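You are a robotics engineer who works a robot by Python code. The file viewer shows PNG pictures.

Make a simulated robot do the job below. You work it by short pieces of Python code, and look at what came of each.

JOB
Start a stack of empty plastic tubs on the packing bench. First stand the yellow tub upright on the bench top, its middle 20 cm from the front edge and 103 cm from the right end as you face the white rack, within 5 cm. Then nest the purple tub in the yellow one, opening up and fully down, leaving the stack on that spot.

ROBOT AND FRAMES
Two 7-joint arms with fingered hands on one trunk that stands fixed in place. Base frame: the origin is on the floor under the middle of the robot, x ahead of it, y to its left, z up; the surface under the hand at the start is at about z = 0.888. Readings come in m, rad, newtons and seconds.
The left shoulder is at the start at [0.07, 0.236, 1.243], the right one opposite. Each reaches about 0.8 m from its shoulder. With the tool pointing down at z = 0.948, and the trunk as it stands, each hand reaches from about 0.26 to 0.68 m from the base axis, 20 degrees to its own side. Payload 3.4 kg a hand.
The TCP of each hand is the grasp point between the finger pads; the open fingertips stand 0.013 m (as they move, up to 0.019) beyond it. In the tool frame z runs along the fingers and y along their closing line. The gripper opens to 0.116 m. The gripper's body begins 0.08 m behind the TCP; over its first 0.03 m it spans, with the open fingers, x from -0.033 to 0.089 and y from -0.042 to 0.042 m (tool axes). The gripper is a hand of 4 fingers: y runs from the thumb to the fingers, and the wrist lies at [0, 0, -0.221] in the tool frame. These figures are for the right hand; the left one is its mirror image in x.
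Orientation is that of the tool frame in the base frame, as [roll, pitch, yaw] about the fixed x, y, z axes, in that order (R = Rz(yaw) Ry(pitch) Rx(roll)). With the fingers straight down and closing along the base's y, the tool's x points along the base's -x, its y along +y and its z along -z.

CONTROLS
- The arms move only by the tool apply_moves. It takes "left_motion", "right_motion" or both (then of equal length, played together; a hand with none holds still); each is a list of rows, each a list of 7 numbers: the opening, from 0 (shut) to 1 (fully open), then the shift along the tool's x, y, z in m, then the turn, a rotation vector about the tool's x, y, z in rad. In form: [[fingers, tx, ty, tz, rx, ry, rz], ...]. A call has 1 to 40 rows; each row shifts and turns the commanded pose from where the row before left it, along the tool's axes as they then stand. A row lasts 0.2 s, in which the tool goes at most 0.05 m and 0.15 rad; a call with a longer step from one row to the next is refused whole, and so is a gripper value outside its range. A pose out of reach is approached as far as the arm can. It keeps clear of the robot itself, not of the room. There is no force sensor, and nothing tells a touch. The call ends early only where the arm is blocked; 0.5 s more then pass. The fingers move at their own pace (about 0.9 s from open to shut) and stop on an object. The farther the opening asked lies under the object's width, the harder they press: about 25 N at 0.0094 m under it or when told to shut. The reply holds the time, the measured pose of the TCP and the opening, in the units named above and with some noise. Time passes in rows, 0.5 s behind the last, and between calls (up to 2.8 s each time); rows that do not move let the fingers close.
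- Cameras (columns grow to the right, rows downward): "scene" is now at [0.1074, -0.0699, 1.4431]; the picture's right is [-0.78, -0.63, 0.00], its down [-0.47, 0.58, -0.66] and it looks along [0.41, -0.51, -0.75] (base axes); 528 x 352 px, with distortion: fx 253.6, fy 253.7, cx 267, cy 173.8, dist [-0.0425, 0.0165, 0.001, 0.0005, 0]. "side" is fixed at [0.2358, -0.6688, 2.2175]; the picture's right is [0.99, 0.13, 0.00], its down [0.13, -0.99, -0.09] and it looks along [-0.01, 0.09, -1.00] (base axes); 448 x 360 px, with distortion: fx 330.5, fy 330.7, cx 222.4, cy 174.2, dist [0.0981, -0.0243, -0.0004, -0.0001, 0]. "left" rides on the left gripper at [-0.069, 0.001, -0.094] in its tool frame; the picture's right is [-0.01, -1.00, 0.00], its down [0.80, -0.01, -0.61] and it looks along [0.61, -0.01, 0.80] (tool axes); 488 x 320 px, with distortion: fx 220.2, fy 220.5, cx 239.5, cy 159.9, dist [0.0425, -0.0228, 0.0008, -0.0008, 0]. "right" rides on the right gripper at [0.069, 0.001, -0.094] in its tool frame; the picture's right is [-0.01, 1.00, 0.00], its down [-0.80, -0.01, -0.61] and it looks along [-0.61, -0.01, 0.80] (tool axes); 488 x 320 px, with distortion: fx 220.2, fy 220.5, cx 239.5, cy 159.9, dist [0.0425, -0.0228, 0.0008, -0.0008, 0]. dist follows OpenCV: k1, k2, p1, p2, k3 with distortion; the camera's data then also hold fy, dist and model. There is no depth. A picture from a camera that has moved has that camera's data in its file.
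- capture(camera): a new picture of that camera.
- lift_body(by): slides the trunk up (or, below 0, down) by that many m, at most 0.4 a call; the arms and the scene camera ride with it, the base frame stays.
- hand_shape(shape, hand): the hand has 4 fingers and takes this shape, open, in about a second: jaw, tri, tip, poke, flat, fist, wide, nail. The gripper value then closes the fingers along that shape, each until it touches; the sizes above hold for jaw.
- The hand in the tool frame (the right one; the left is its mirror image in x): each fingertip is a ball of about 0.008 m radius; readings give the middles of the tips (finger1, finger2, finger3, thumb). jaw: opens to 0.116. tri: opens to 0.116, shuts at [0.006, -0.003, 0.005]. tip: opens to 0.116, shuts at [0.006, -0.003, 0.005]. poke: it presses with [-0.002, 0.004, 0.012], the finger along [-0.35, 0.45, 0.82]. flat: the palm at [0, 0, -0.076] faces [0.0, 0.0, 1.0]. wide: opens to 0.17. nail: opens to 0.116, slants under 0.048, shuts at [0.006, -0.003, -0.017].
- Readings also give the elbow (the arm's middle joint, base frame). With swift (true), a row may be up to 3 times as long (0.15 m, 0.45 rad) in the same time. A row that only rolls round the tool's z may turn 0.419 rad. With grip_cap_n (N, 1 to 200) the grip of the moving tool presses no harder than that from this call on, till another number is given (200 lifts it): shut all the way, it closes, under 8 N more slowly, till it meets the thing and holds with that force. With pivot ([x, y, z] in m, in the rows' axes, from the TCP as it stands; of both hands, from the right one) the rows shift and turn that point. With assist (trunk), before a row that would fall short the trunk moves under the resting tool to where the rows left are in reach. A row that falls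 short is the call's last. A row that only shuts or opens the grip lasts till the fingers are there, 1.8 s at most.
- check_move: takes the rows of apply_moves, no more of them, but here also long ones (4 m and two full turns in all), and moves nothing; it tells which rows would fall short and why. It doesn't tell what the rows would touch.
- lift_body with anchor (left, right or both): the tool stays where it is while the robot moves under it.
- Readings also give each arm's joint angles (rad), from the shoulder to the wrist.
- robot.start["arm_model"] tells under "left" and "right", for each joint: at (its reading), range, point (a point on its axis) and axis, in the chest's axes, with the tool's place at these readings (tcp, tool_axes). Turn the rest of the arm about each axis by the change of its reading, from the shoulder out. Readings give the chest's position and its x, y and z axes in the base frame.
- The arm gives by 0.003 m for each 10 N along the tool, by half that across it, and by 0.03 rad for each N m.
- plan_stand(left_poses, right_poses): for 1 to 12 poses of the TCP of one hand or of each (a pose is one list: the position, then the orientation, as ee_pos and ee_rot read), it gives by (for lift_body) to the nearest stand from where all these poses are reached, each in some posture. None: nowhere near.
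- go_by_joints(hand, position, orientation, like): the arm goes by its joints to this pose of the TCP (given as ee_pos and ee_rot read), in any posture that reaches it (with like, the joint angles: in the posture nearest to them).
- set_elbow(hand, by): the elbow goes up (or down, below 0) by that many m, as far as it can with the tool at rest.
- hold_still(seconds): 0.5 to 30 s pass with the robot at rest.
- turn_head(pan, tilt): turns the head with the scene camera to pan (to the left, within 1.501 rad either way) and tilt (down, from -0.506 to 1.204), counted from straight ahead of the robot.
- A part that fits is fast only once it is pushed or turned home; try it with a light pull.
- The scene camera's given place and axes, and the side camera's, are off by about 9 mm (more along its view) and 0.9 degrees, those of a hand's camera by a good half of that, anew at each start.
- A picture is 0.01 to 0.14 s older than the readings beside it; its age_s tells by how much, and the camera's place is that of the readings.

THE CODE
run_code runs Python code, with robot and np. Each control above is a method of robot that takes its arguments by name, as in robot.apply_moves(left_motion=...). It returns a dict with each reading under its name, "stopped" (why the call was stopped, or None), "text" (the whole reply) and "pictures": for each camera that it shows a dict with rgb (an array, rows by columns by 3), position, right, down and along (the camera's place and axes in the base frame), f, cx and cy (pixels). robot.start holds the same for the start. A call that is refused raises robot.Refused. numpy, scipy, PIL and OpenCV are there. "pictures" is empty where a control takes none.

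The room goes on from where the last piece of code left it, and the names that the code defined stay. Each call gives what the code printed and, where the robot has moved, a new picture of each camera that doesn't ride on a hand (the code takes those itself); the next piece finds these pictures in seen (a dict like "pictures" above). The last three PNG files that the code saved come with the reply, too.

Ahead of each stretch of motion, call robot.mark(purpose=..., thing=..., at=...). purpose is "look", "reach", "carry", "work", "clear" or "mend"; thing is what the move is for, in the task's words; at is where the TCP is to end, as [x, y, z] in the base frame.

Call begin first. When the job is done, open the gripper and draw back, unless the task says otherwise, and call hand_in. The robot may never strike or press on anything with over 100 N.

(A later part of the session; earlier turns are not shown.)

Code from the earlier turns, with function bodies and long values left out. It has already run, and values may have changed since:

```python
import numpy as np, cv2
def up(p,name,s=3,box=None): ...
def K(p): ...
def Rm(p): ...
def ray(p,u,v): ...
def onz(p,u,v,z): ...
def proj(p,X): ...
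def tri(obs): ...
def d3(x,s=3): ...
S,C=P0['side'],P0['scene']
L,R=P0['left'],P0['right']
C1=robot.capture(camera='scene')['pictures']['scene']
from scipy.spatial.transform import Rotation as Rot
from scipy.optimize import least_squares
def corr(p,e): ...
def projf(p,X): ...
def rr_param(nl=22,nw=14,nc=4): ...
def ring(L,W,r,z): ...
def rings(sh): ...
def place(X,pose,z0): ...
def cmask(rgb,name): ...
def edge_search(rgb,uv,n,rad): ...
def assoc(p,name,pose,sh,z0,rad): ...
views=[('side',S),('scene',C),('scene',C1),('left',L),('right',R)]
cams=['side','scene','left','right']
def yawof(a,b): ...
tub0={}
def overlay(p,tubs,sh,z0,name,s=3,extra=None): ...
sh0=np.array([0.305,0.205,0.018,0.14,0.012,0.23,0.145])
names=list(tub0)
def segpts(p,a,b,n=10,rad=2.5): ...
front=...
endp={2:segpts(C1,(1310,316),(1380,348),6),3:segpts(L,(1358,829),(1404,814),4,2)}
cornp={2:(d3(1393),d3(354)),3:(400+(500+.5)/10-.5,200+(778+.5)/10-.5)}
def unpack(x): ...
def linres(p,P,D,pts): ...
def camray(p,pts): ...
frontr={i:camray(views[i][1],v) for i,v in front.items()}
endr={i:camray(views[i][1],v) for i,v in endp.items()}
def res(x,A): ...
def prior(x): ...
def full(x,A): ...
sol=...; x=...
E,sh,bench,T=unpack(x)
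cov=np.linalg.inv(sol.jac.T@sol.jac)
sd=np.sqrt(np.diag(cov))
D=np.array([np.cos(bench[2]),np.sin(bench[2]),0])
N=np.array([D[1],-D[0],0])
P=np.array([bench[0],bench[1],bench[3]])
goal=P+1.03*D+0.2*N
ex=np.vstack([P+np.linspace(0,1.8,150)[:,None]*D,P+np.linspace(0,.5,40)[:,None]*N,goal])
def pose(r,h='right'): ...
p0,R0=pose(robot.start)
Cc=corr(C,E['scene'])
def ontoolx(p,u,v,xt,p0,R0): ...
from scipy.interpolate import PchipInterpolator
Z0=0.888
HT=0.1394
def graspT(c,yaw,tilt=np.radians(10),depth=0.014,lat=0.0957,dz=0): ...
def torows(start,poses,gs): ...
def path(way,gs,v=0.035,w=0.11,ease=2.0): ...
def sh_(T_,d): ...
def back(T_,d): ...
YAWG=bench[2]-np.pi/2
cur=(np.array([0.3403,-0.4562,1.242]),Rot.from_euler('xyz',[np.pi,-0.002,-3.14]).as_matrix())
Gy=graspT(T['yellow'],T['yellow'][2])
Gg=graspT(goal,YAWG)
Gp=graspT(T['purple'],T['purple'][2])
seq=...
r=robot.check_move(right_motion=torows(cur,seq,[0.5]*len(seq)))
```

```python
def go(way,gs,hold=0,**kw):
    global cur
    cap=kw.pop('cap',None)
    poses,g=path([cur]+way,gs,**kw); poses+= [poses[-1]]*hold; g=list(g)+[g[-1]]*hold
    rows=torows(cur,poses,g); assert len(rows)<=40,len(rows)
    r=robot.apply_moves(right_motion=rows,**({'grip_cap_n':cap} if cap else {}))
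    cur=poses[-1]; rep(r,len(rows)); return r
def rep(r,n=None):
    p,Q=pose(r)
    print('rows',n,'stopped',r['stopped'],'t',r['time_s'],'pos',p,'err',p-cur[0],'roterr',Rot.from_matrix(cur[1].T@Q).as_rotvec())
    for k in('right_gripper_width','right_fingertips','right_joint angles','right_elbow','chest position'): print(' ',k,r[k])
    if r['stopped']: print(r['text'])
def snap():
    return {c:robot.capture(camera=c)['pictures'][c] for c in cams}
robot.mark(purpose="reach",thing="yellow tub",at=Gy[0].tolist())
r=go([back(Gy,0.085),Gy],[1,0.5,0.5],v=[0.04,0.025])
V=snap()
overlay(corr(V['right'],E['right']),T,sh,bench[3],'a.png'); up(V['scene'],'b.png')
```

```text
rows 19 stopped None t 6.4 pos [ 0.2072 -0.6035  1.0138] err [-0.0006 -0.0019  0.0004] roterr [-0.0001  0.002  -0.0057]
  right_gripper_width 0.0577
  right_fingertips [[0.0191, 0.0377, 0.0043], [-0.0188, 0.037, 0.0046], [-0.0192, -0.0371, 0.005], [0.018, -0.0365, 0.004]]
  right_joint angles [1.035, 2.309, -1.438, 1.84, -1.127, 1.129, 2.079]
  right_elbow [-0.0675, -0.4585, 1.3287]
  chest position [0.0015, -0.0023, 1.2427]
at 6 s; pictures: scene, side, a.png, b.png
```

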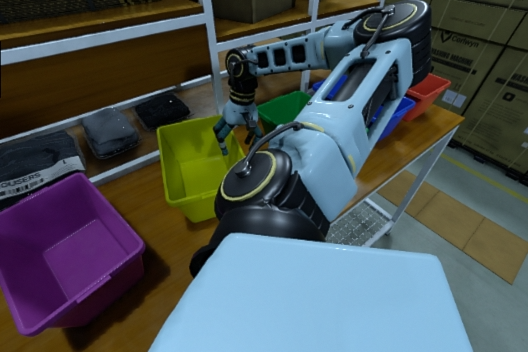

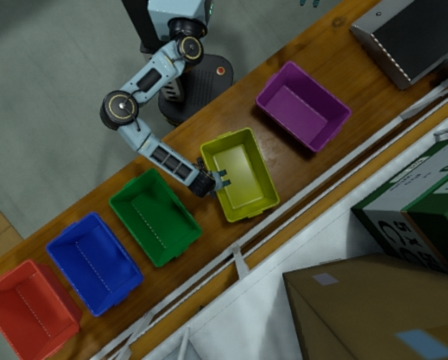

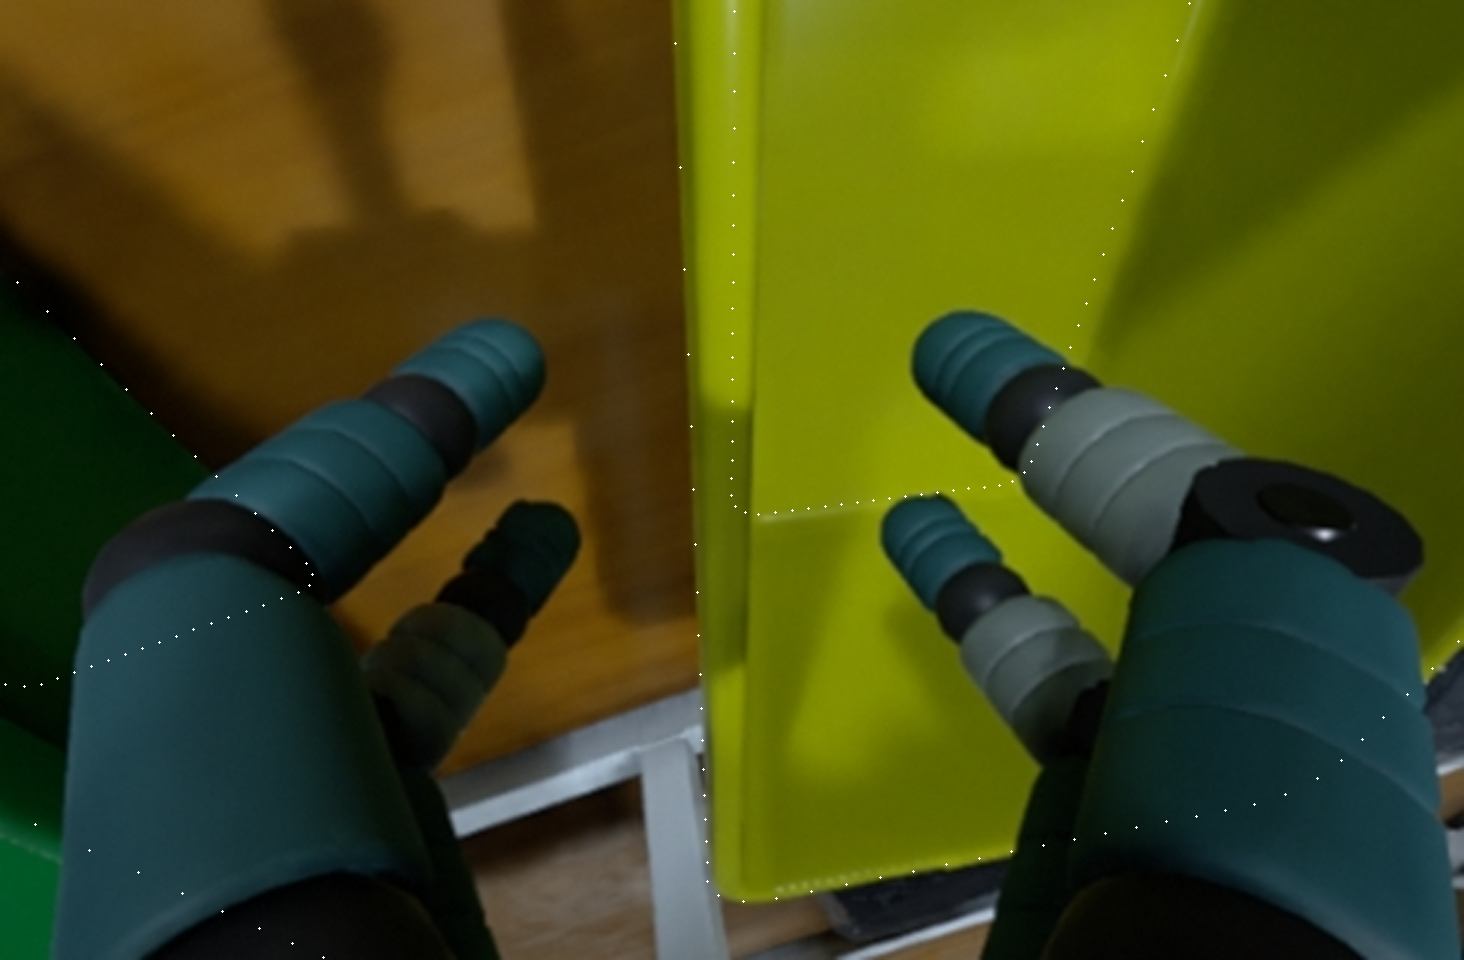

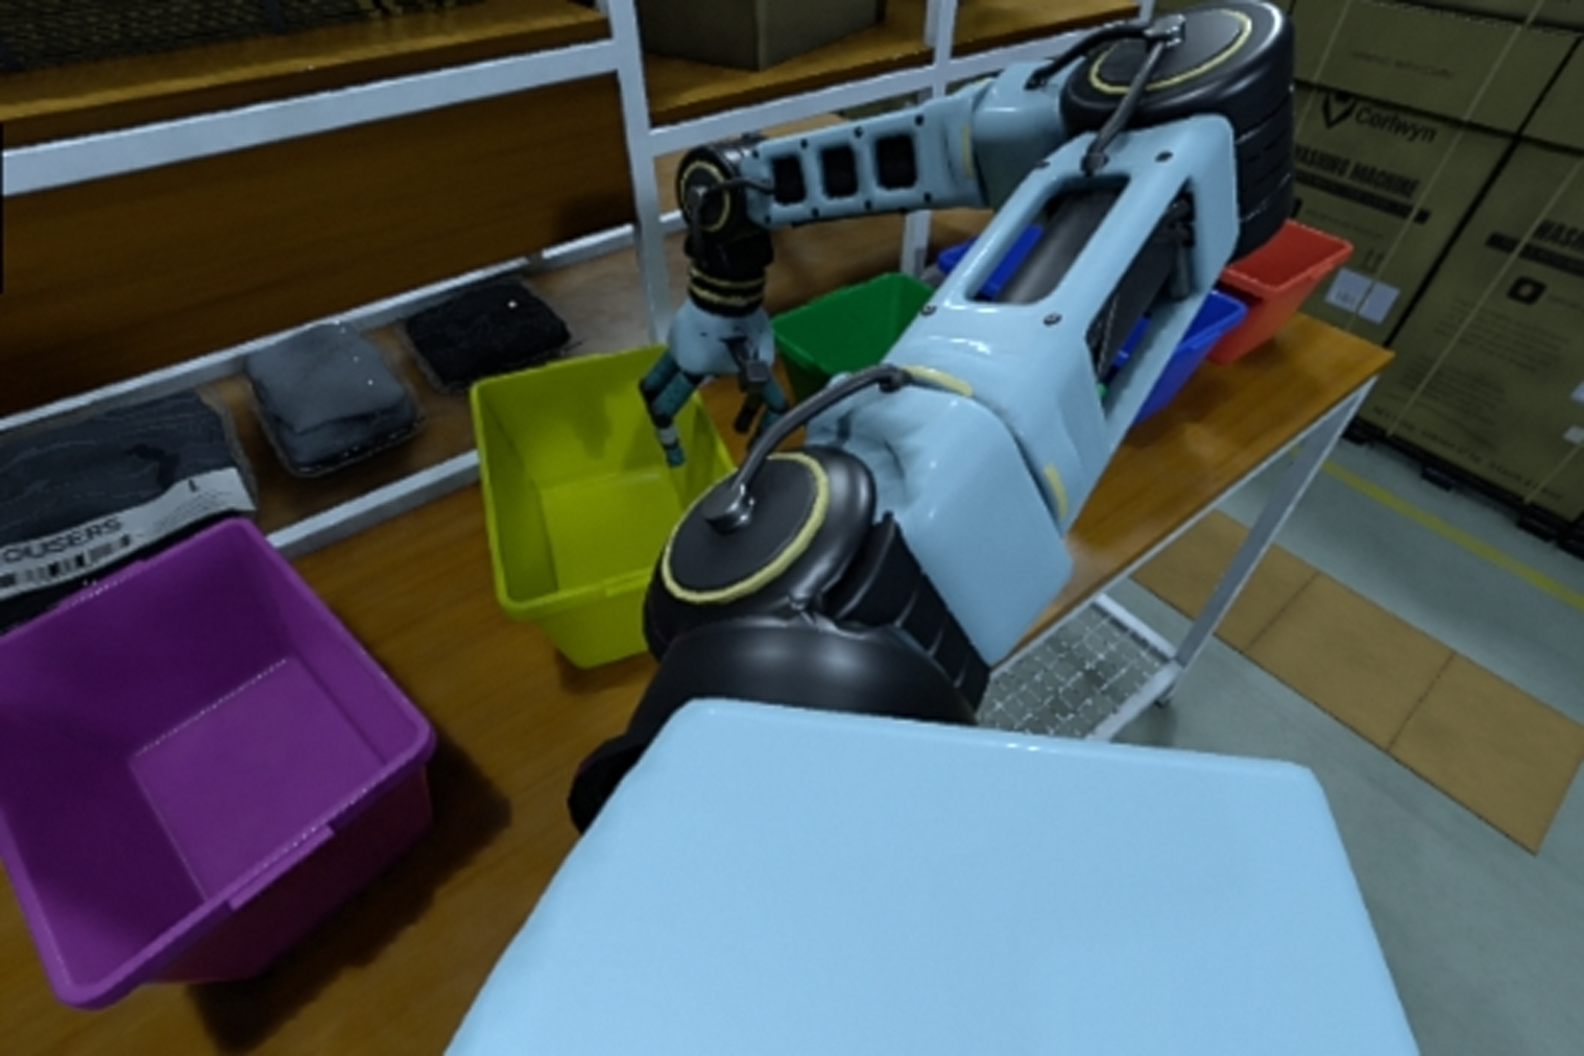

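```python
p1,R1=pose(r); Rc=corr(V['right'],E['right'])
for nm,(u,v),xt in [('f1 tip',(968,365),.019),('f1 dj',(1045,425),.019),('f1 kn',(1300,570),.019),('f2 tip',(922,535),-.019),('f2 dj',(982,605),-.019),('th tip',(492,372),.019),('th dj',(415,430),.019),('th kn',(205,590),.019),('f3 tip',(540,540),-.019),('f3 dj',(485,610),-.019)]:
    print(nm,ontoolx(Rc,d3(u),d3(v),xt,p1,R1))
def fit_tub(V,name,pose6,free=range(6),rads=(6,4,3,2,2),use=None,verbose=True):
    po=np.array(pose6,float); free=list(free); rs=np.array(rings(sh))
    ps={c:corr(V[c],E[c]) for c in (use or V)}
    for rad in rads:
        A={}
        for c,p in ps.items():
            a=assoc(p,name,po,sh,0,rad)
            if len(a)>2: A[c]=tuple(np.array(t) for t in zip(*a))
        def f(y):
            q=po.copy();q[free]=y;o=[]
            for c,(k,i,uv0,nn) in A.items():
                uv,_=projf(ps[c],place(rs[k,i],q,0)); o.append(((uv-uv0)*nn).sum(1)/0.7)
            o=np.concatenate(o); return np.r_[np.sign(o)*np.sqrt(np.log1p(o*o)),(y-np.array(pose6)[free])/np.array([.03,.03,.2,.03,.2,.2])[free]]
        s=least_squares(f,po[free],x_scale=0.01); po[free]=s.x
    if verbose: print(name,'xy',po[:2],'zbottom-bench',round(po[3]-bench[3],4),'yaw,roll,pitch deg',np.degrees(po[[2,4,5]]),{c:len(a[0]) for c,a in A.items()},'med',np.median(abs(s.fun)).round(2),'sd',np.sqrt(np.diag(np.linalg.inv(s.jac.T@s.jac))))
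    return po
def p6(t): return np.array([*t,bench[3],0,0])
py=fit_tub(V,'yellow',p6(T['yellow'])); pp=fit_tub(V,'purple',p6(T['purple']))
```

```text
f1 tip [0.019  0.0424 0.0056]
f1 dj [ 0.019   0.0476 -0.0126]
f1 kn [ 0.019   0.0629 -0.0411]
f2 tip [-0.019   0.0418  0.0067]
f2 dj [-0.019   0.0478 -0.0116]
th tip [ 0.019  -0.0349  0.0051]
th dj [ 0.019  -0.0411 -0.012 ]
th kn [ 0.019  -0.0517 -0.0424]
f3 tip [-0.019  -0.0342  0.0064]
f3 dj [-0.019  -0.0399 -0.0117]
yellow xy [ 0.2925 -0.5533] zbottom-bench 0.0006 yaw,roll,pitch deg [-61.164    0.9241   0.6599] {'side': 64, 'scene': 54, 'left': 35} med 0.22 sd [0.0008 0.001  0.0029 0.0006 0.0089 0.0052]
purple xy [ 0.4894 -0.2793] zbottom-bench 0.0001 yaw,roll,pitch deg [-33.4121   0.0724  -0.0143] {'side': 44, 'scene': 41, 'left': 27} med 0.21 sd [0.0006 0.0006 0.0023 0.0004 0.0059 0.0039]
at 6 s; pictures: none, as the robot has not moved
```

```python
TILT=np.radians(35)
kw=dict(tilt=TILT,depth=0.018,lat=0.091)
Gy=graspT([0.2922,-0.5548],np.radians(-61.2),**kw); Gg=graspT(goal,YAWG,**kw); Gp=graspT(T['purple'],T['purple'][2],**kw)
seq=[Gy,sh_(Gy,[0,0,.03]),sh_(Gg,[0,0,.03]),Gg,sh_(Gg,[0,0,.1]),sh_(Gp,[0,0,.1]),Gp,sh_(Gp,[0,0,.18]),sh_(Gg,[0,0,.18]),sh_(Gg,[0,0,.02]),back(Gg,0.15)]
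c=robot.check_move(right_motion=torows(cur,seq,[0.5]*len(seq))); print(c['text'])
if 'every row is in reach' in c['text']:
    robot.mark(purpose="reach",thing="yellow tub",at=Gy[0].tolist())
    poses,g=path([cur,Gy],[0.5,0.3],ease=1.5)
    rows=torows(cur,poses,g)+[[0,0,0,0,0,0,0]]*2
    r=robot.apply_moves(right_motion=rows); cur=poses[-1]; rep(r,len(rows))
    V=snap(); py=fit_tub(V,'yellow',p6(T['yellow']))
    overlay(corr(V['right'],E['right']),{'y':py},sh,bench[3],'a.png'); up(V['scene'],'b.png',6,(140,30,330,230))
```

```text
right hand would fall short: row 5, 6, 10, 11 (row 5: joint 2 at its end (1 is at the shoulder); short by 0.062 m and 0.0 rad; another posture of the arm reaches the last pose; with assist the robot looks for a place from which the rows are in reach)
right fingertips at the last pose, as now bent (base frame): [[0.112, -0.551, 1.149], [0.138, -0.578, 1.149], [0.096, -0.621, 1.107], [0.068, -0.594, 1.108]]
at 6 s; pictures: scene, side
```

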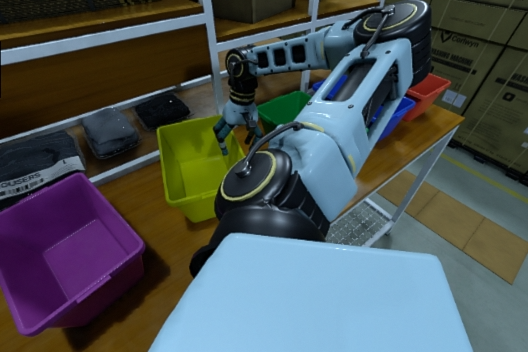

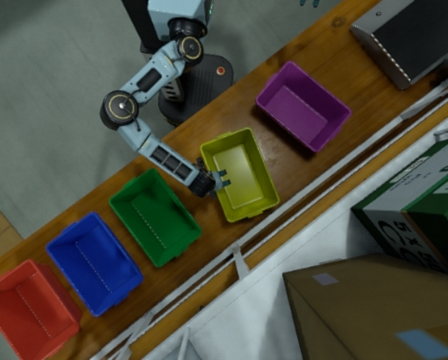

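```python
am=robot.start['arm_model']['right']
q_at=np.array(am['at']);rng=np.array(am['range']);pts_=np.array(am['point']);axs=np.array(am['axis']);axs/=np.linalg.norm(axs,axis=1)[:,None]
CH=np.array(robot.start['chest position']);CA=np.array(robot.start['chest axes']).T
def fk(q,dz=0):
    Rr=np.eye(3);t=np.zeros(3);J=[]
    for i in range(7):
        J.append(Rr@pts_[i]+t)
        Ri=Rot.from_rotvec(axs[i]*(q[i]-q_at[i])).as_matrix(); t=t+Rr@(pts_[i]-Ri@pts_[i]); Rr=Rr@Ri
    o=CH+[0,0,dz]
    return CA@(Rr@am['tcp']+t)+o, CA@Rr@np.array(am['tool_axes']).T, np.array(J)@CA.T+o
qn=np.array(r['right_joint angles']); f=fk(qn); print(f[0],r['right_ee_pos'],f[2][3],r['right_elbow'])
def ik(Tt,q0,dz,q1):
    def g(y):
        q=np.r_[q1,y];p,Q,_=fk(q,dz); return np.r_[p-Tt[0],0.3*Rot.from_matrix(Tt[1].T@Q).as_rotvec()]
    s=least_squares(g,q0[1:]); return np.r_[q1,s.x],np.linalg.norm(s.fun)
for dz in(0,0.1,0.17):
    print('dz',dz)
    for nm,Tt in [('Gy',Gy),('Gg',Gg),('Gg+.1',sh_(Gg,[0,0,.1])),('Gg+.18',sh_(Gg,[0,0,.18])),('Gp',Gp),('Gp+.18',sh_(Gp,[0,0,.18]))]:
        o=[]
        for q1 in(0.4,0.8,1.2,1.6,2.0):
            q,e=ik(Tt,qn,dz,q1); o.append('q2=%.2f q4=%.2f%s ez=%.2f'%(q[1],q[3],'' if e<1e-3 else 'X',fk(q,dz)[2][3][2]))
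        print('  ',nm,' | '.join(o))
```

```text
[ 0.2052 -0.6002  1.0158] [0.2072, -0.6035, 1.0138] [-0.0691 -0.4573  1.3302] [-0.0675, -0.4585, 1.3287]
dz 0
   Gy q2=2.32 q4=1.68 ez=1.40 | q2=2.32 q4=1.68 ez=1.36 | q2=2.34 q4=1.68 ez=1.30 | q2=2.38 q4=1.68 ez=1.23 | q2=2.44 q4=1.68 ez=1.16
   Gg q2=2.45 q4=1.89 ez=1.42 | q2=2.47 q4=1.89 ez=1.38 | q2=2.51 q4=1.89 ez=1.31 | q2=2.56 q4=1.89 ez=1.23 | q2=2.62 q4=1.89 ez=1.15
   Gg+.1 q2=2.69 q4=1.89 ez=1.46 | q2=2.66 q4=1.89 ez=1.41 | q2=2.61 q4=1.89 ez=1.33 | q2=2.56 q4=1.89 ez=1.24 | q2=2.52 q4=1.89 ez=1.16
   Gg+.18 q2=2.82 q4=1.81 ez=1.48 | q2=2.73 q4=1.81 ez=1.42 | q2=2.61 q4=1.81 ez=1.33 | q2=2.47 q4=1.81 ez=1.25 | q2=2.36 q4=1.81 ez=1.18
   Gp q2=1.73 q4=1.92 ez=1.28 | q2=1.68 q4=1.92 ez=1.26 | q2=1.66 q4=1.92 ez=1.25 | q2=1.66 q4=1.92 ez=1.24 | q2=1.68 q4=1.92 ez=1.23
   Gp+.18 q2=1.77 q4=1.84 ez=1.30 | q2=1.60 q4=1.84 ez=1.26 | q2=1.59 q4=1.84 ez=1.26 | q2=1.59 q4=1.84 ez=1.25 | q2=1.58 q4=1.84 ez=1.25
dz 0.1
   Gy q2=2.05 q4=1.56 ez=1.43 | q2=2.08 q4=1.56 ez=1.41 | q2=2.15 q4=1.56 ez=1.38 | q2=2.27 q4=1.56 ez=1.33 | q2=2.42 q4=1.56 ez=1.25
   Gg q2=2.15 q4=1.77 ez=1.46 | q2=2.20 q4=1.77 ez=1.43 | q2=2.31 q4=1.77 ez=1.39 | q2=2.45 q4=1.77 ez=1.32 | q2=2.62 q4=1.77 ez=1.24
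   Gg+.1 q2=2.45 q4=1.89 ez=1.52 | q2=2.47 q4=1.89 ez=1.48 | q2=2.51 q4=1.89 ez=1.41 | q2=2.56 q4=1.89 ez=1.33 | q2=2.62 q4=1.89 ez=1.25
   Gg+.18 q2=2.65 q4=1.90 ez=1.55 | q2=2.63 q4=1.90 ez=1.50 | q2=2.60 q4=1.90 ez=1.43 | q2=2.57 q4=1.90 ez=1.34 | q2=2.54 q4=1.90 ez=1.26
   Gp q2=1.54 q4=1.79 ez=1.32 | q2=1.54 q4=1.79 ez=1.33 | q2=1.54 q4=1.79 ez=1.33 | q2=1.54 q4=1.79 ez=1.33 | q2=1.53 q4=1.79 ez=1.33
   Gp+.18 q2=1.84 q4=1.93 ez=1.41 | q2=1.72 q4=1.93 ez=1.37 | q2=1.68 q4=1.93 ez=1.36 | q2=1.67 q4=1.93 ez=1.35 | q2=1.68 q4=1.93 ez=1.33
dz 0.17
   Gy q2=1.82 q4=1.39 ez=1.45 | q2=1.86 q4=1.39 ez=1.44 | q2=1.94 q4=1.39 ez=1.43 | q2=2.09 q4=1.39 ez=1.39 | q2=2.31 q4=1.39 ez=1.33
   Gg q2=1.91 q4=1.61 ez=1.47 | q2=1.97 q4=1.61 ez=1.46 | q2=2.08 q4=1.61 ez=1.44 | q2=2.28 q4=1.61 ez=1.39 | q2=2.53 q4=1.61 ez=1.31
   Gg+.1 q2=2.24 q4=1.82 ez=1.55 | q2=2.29 q4=1.82 ez=1.52 | q2=2.38 q4=1.82 ez=1.47 | q2=2.50 q4=1.82 ez=1.40 | q2=2.63 q4=1.82 ez=1.31
   Gg+.18 q2=2.47 q4=1.90 ez=1.59 | q2=2.49 q4=1.90 ez=1.55 | q2=2.53 q4=1.90 ez=1.49 | q2=2.57 q4=1.90 ez=1.40 | q2=2.61 q4=1.90 ez=1.32
   Gp q2=1.38 q4=1.64 ez=1.35 | q2=1.41 q4=1.64 ez=1.37 | q2=1.40 q4=1.64 ez=1.38 | q2=1.36 q4=1.64 ez=1.40 | q2=1.11 q4=1.64 ez=1.44
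   Gp+.18 q2=1.74 q4=1.92 ez=1.45 | q2=1.69 q4=1.92 ez=1.43 | q2=1.67 q4=1.92 ez=1.42 | q2=1.67 q4=1.92 ez=1.41 | q2=1.68 q4=1.92 ez=1.40
at 6 s; pictures: none, as the robot has not moved
```

```python
robot.mark(purpose="reach",thing="yellow tub",at=Gy[0].tolist())
poses,g=path([cur,Gy],[0.5,0.3],ease=1.5)
rows=torows(cur,poses,g)+[[0,0,0,0,0,0,0]]
r=robot.apply_moves(right_motion=rows); cur=poses[-1]; rep(r,len(rows))
V=snap(); py=fit_tub(V,'yellow',p6(T['yellow']))
overlay(corr(V['right'],E['right']),{'y':py},sh,bench[3],'a.png'); up(V['scene'],'b.png',6,(140,30,330,230))
```

```text
rows 7 stopped None t 9.6 pos [ 0.2126 -0.5973  1.0091] err [ 0.0001  0.0013 -0.0003] roterr [-0.0017 -0.0022  0.0014]
  right_gripper_width 0.0041
  right_fingertips [[0.0193, 0.0055, 0.0047], [-0.0193, 0.0065, 0.0044], [-0.0187, -0.0093, 0.0037], [0.019, -0.0087, 0.0032]]
  right_joint angles [1.354, 2.379, -1.695, 1.7, -0.808, 1.124, 1.698]
  right_elbow [-0.1075, -0.4452, 1.2765]
  chest position [0.0015, -0.0023, 1.2407]
yellow xy [ 0.294  -0.5524] zbottom-bench 0.0002 yaw,roll,pitch deg [-61.0239   0.5513   0.4875] {'side': 72, 'scene': 60, 'left': 35} med 0.3 sd [0.0007 0.001  0.0029 0.0006 0.0091 0.0052]
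at 10 s; pictures: scene, side, a.png, b.png
```

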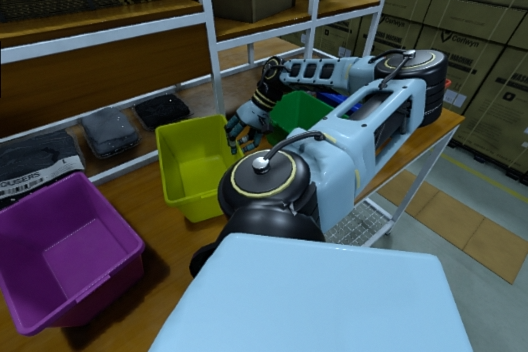

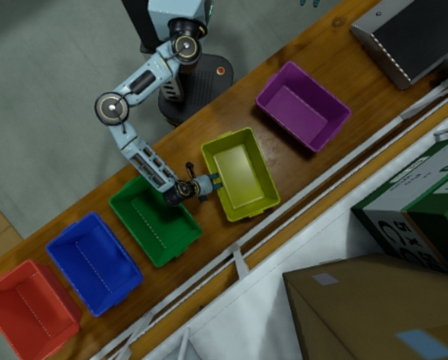

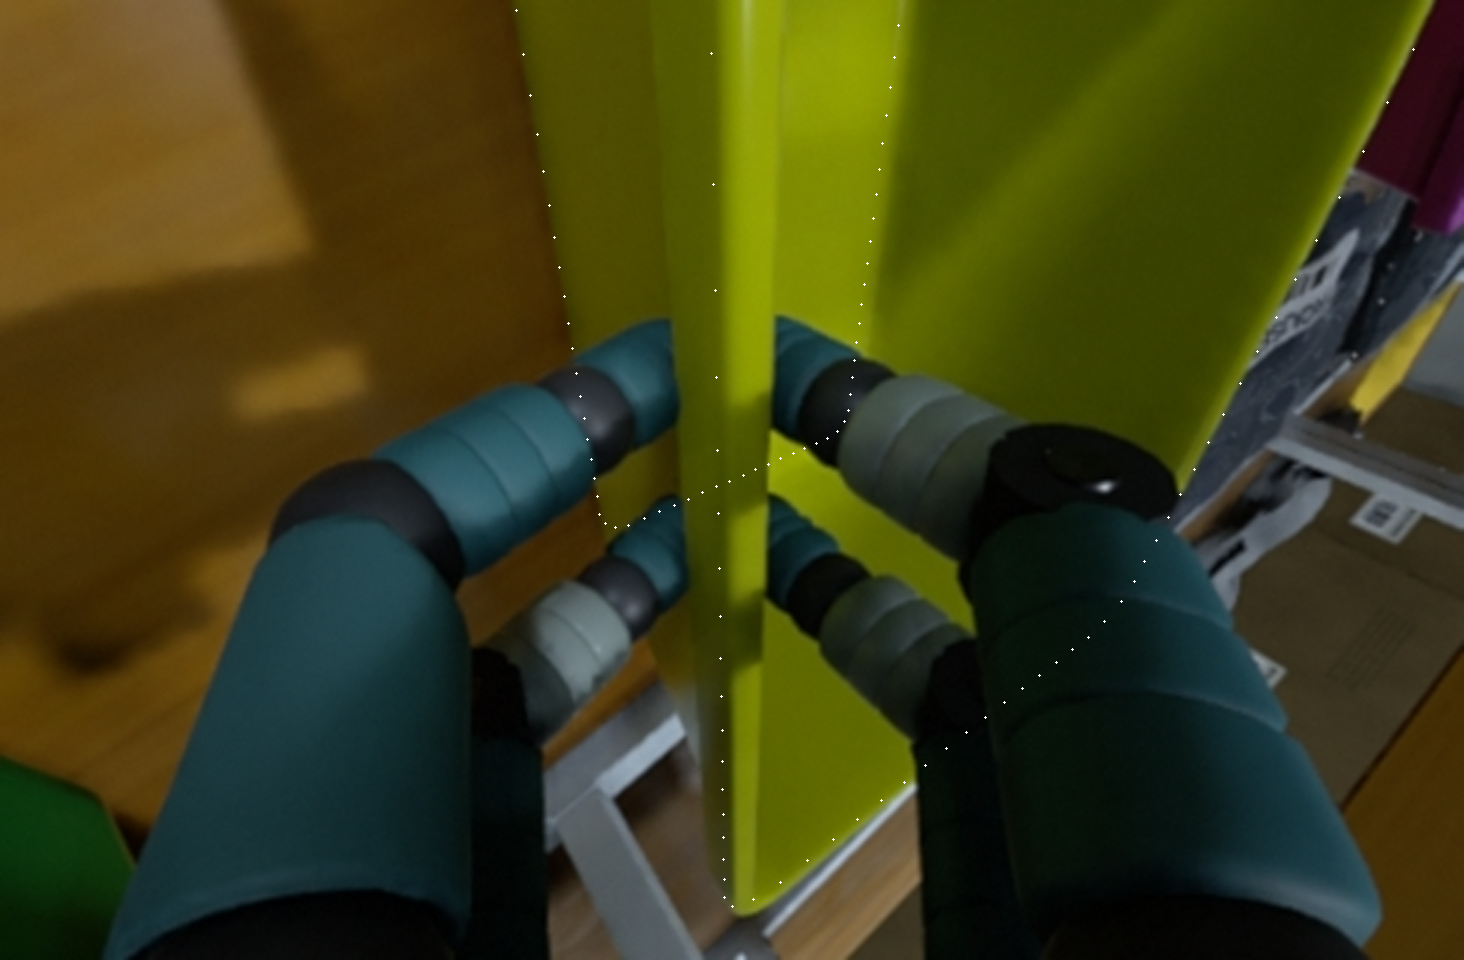

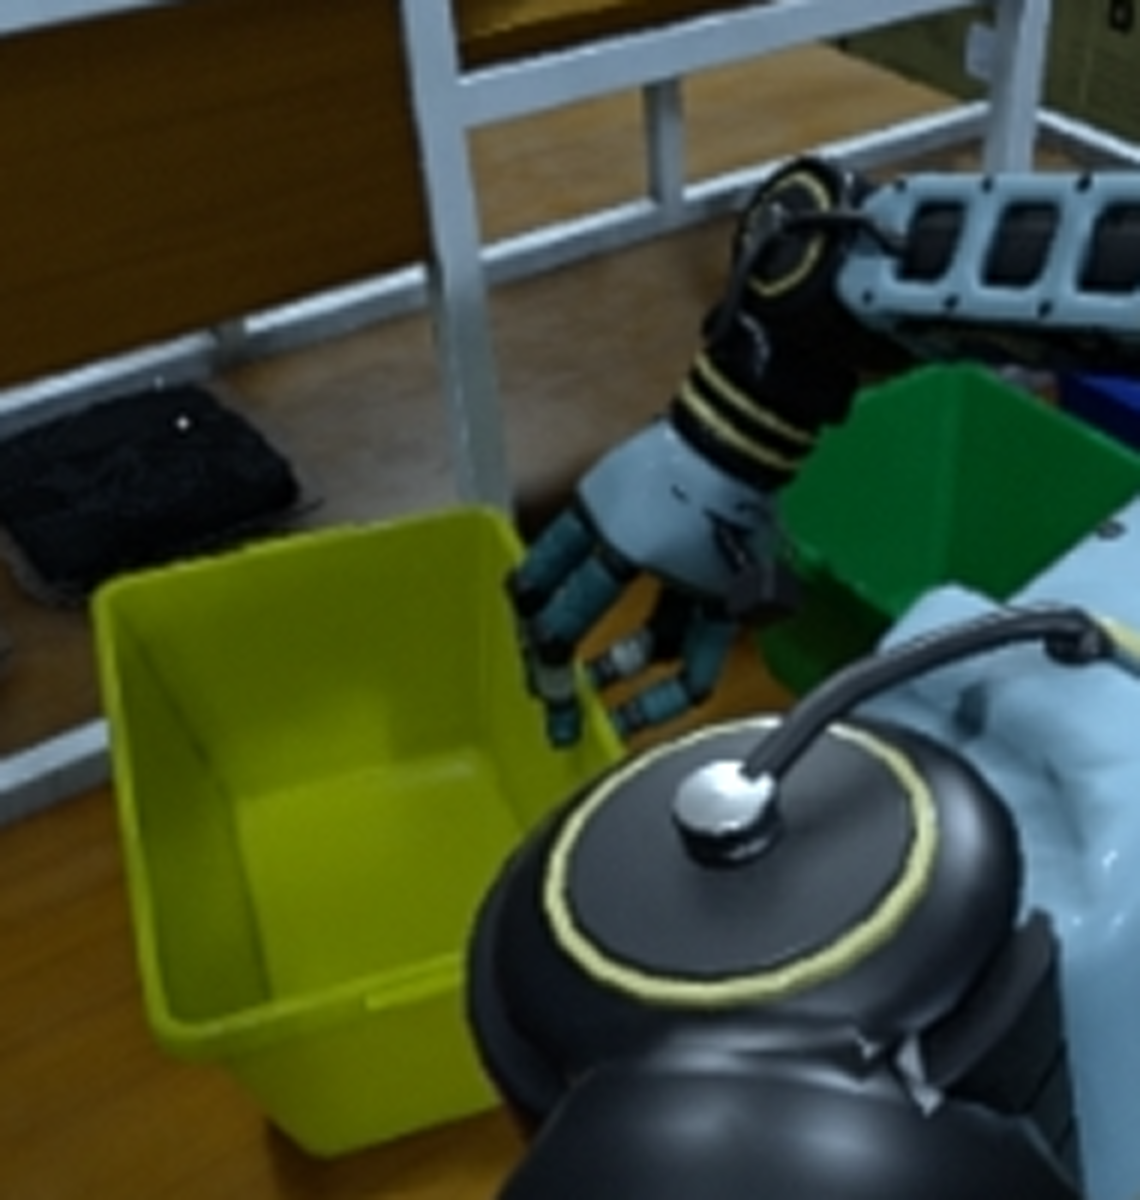

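```python
robot.mark(purpose="carry",thing="yellow tub",at=Gg[0].tolist())
r=go([sh_(Gy,[0,0,.035])],[0,0],v=0.015,ease=1.5)
V=snap(); py1=fit_tub(V,'yellow',py+[0,0,0,0.03,0,0],rads=(10,8,6,4,3,2,2))
overlay(corr(V['right'],E['right']),{'y':py1},sh,bench[3],'a.png'); overlay(corr(V['scene'],E['scene']),{'y':py1},sh,bench[3],'b.png')
```

```text
rows 4 stopped None t 11.0 pos [ 0.2112 -0.5986  1.0448] err [-0.0013  0.      0.0004] roterr [ 0.0053 -0.0031  0.0045]
  right_gripper_width 0.0043
  right_fingertips [[0.0198, 0.0056, 0.0042], [-0.0193, 0.0065, 0.0044], [-0.0194, -0.0068, 0.0044], [0.0191, -0.0063, 0.0018]]
  right_joint angles [1.3, 2.409, -1.581, 1.717, -0.785, 1.187, 1.742]
  right_elbow [-0.1053, -0.4372, 1.2878]
  chest position [0.0015, -0.0028, 1.2407]
yellow xy [ 0.2844 -0.5561] zbottom-bench 0.0325 yaw,roll,pitch deg [-59.6326  -4.3799   0.5219] {'side': 49, 'scene': 57, 'left': 35} med 0.3 sd [0.0007 0.0009 0.0029 0.0005 0.0083 0.0045]
at 11 s; pictures: scene, side, a.png, b.png
```

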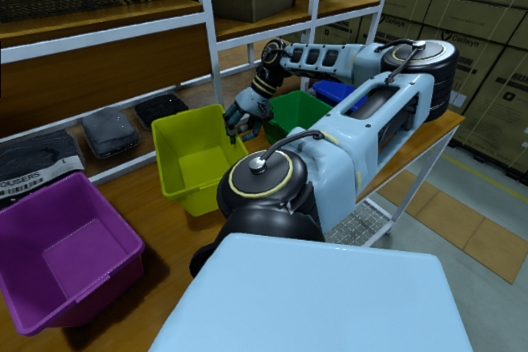

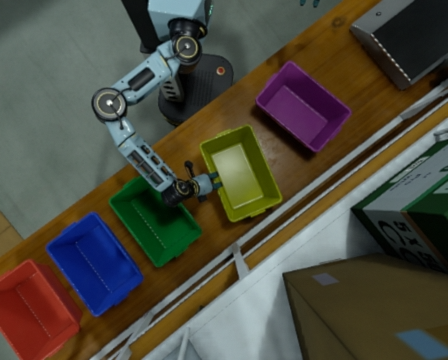

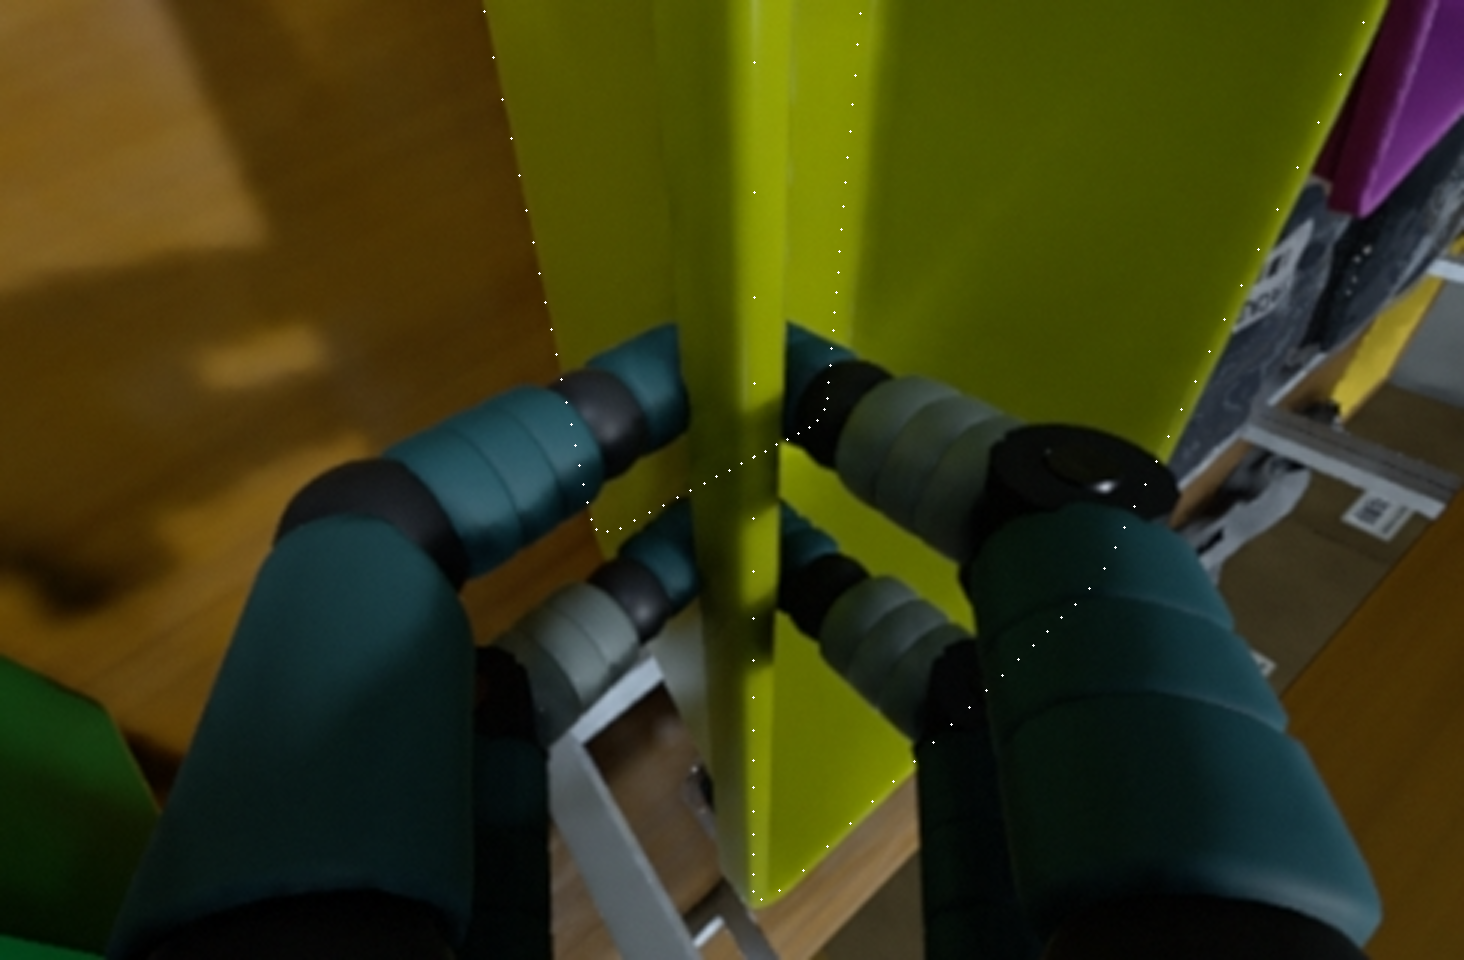

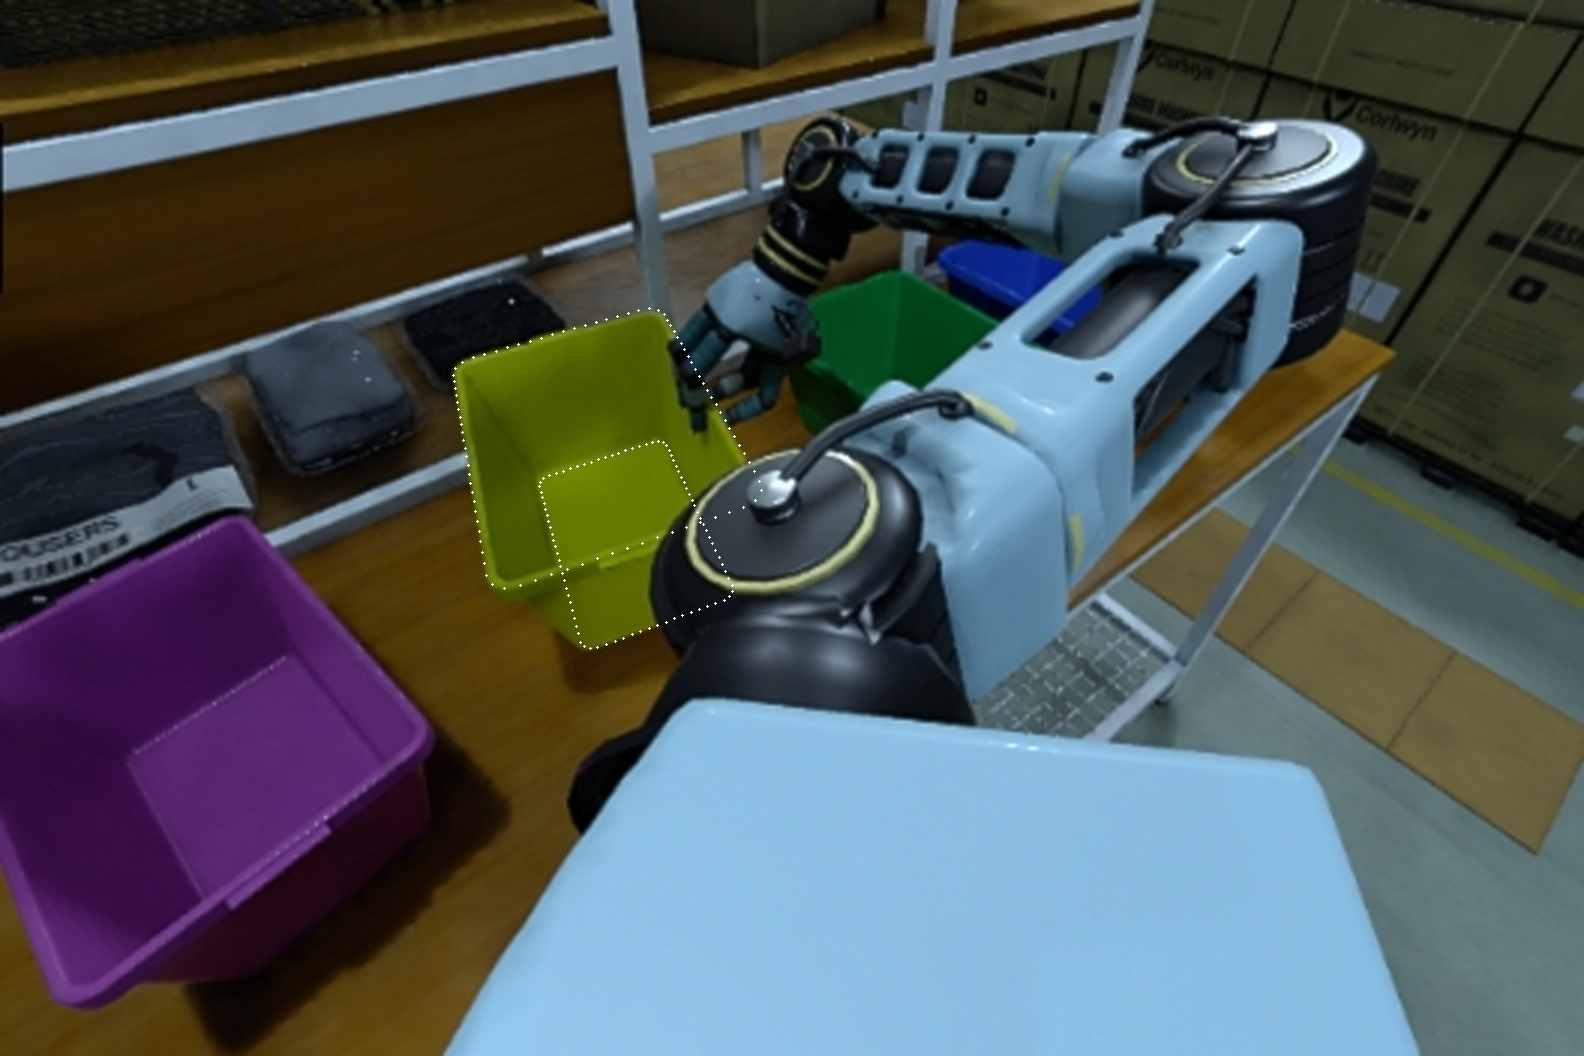

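```python
def M(T_):
    m=np.eye(4);m[:3,:3]=T_[1];m[:3,3]=T_[0];return m
def unM(m): return m[:3,3].copy(),m[:3,:3].copy()
def Mt(po): return M((np.array([po[0],po[1],po[3]]),Rot.from_euler('xyz',[po[4],po[5],po[2]]).as_matrix()))
def hand_for(po_target,inhand): return unM(Mt(po_target)@np.linalg.inv(inhand))
po=py1.copy(); po[3]-=0.0015; po[4]-=np.radians(0.3); po[5]=0
IH=np.linalg.inv(M(cur))@Mt(po)
Hg=hand_for(np.array([goal[0],goal[1],YAWG,bench[3],0,0]),IH); print(Hg[0],Gg[0],np.degrees(np.arccos(-Hg[1][2,2])))
poses,g=path([cur,sh_(Hg,[0,0,.022]),Hg],[0,0,0],v=[0.025,0.01])
rows=torows(cur,poses,g)
print(len(rows),robot.check_move(right_motion=rows)['text'])
qn=np.array(r['right_joint angles'])
for q1 in(0.9,1.3,1.5): print(ik(Hg,qn,0,q1), ik(sh_(Hg,[0,0,.022]),qn,0,q1)[0][1])
```

```text
[ 0.1621 -0.5292  1.0061] [ 0.1637 -0.5272  1.0094] 39.67830102822459
8 every row is in reach
right fingertips at the last pose, as now bent (base frame): [[0.152, -0.511, 1.006], [0.179, -0.538, 1.007], [0.172, -0.544, 0.999], [0.145, -0.518, 1.0]]
(array([ 0.9   ,  2.453 , -1.7491,  1.8355, -0.321 ,  1.0697,  1.0811]), np.float64(1.5447378006558216e-10)) 2.499806416019544
(array([ 1.3   ,  2.5154, -1.7766,  1.8355, -0.6954,  1.2135,  1.3627]), np.float64(7.503672238980809e-14)) 2.5439993960946765
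(array([ 1.5   ,  2.5499, -1.778 ,  1.8355, -0.862 ,  1.3209,  1.4766]), np.float64(7.396719531529473e-13)) 2.5675891804303914
at 11 s; pictures: scene, side
```

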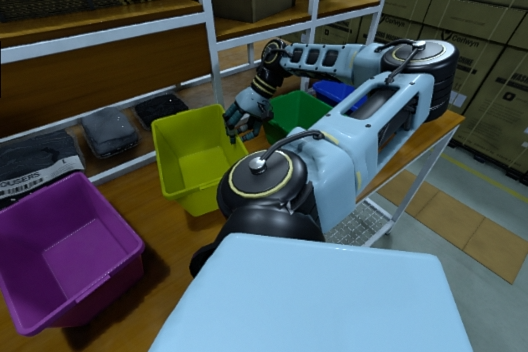

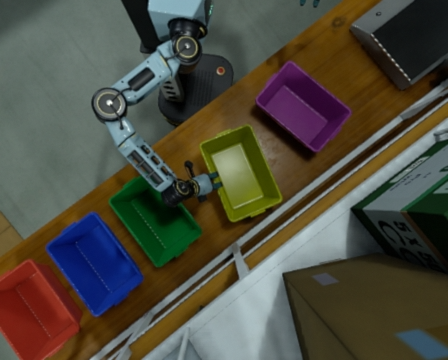

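```python
Hg=sh_(Hg,[0,0,0.0005])
robot.mark(purpose="carry",thing="yellow tub",at=Hg[0].tolist())
r=go([sh_(Hg,[0,0,.02]),Hg],[0,0,0],v=[0.022,0.008])
V=snap(); py2=fit_tub(V,'yellow',[goal[0],goal[1],YAWG,bench[3],0,0],rads=(8,6,4,3,2,2))
print('s,d',(np.r_[py2[:2],0]-P)@D,(np.r_[py2[:2],0]-P)@N)
overlay(corr(V['right'],E['right']),{'y':py2},sh,bench[3],'a.png'); overlay(corr(V['left'],E['left']),{'y':py2},sh,bench[3],'b.png')
```

```text
rows 9 stopped None t 13.1 pos [ 0.1615 -0.5291  1.0079] err [-0.0006  0.0001  0.0013] roterr [-0.0031 -0.001   0.0008]
  right_gripper_width 0.0043
  right_fingertips [[0.0198, 0.0056, 0.0042], [-0.0193, 0.0065, 0.0044], [-0.0194, -0.0068, 0.0044], [0.0191, -0.0063, 0.0018]]
  right_joint angles [1.356, 2.539, -1.775, 1.848, -0.744, 1.243, 1.396]
  right_elbow [-0.1378, -0.4125, 1.2847]
  chest position [0.001, -0.0034, 1.2454]
yellow xy [ 0.2321 -0.4551] zbottom-bench 0.0088 yaw,roll,pitch deg [-45.05     3.5072   1.5819] {'side': 83, 'scene': 40, 'left': 25} med 0.35 sd [0.0007 0.0011 0.003  0.0007 0.0067 0.0067]
s,d 1.0383328720562932 0.19765796992817738
at 13 s; pictures: scene, side, a.png, b.png
```

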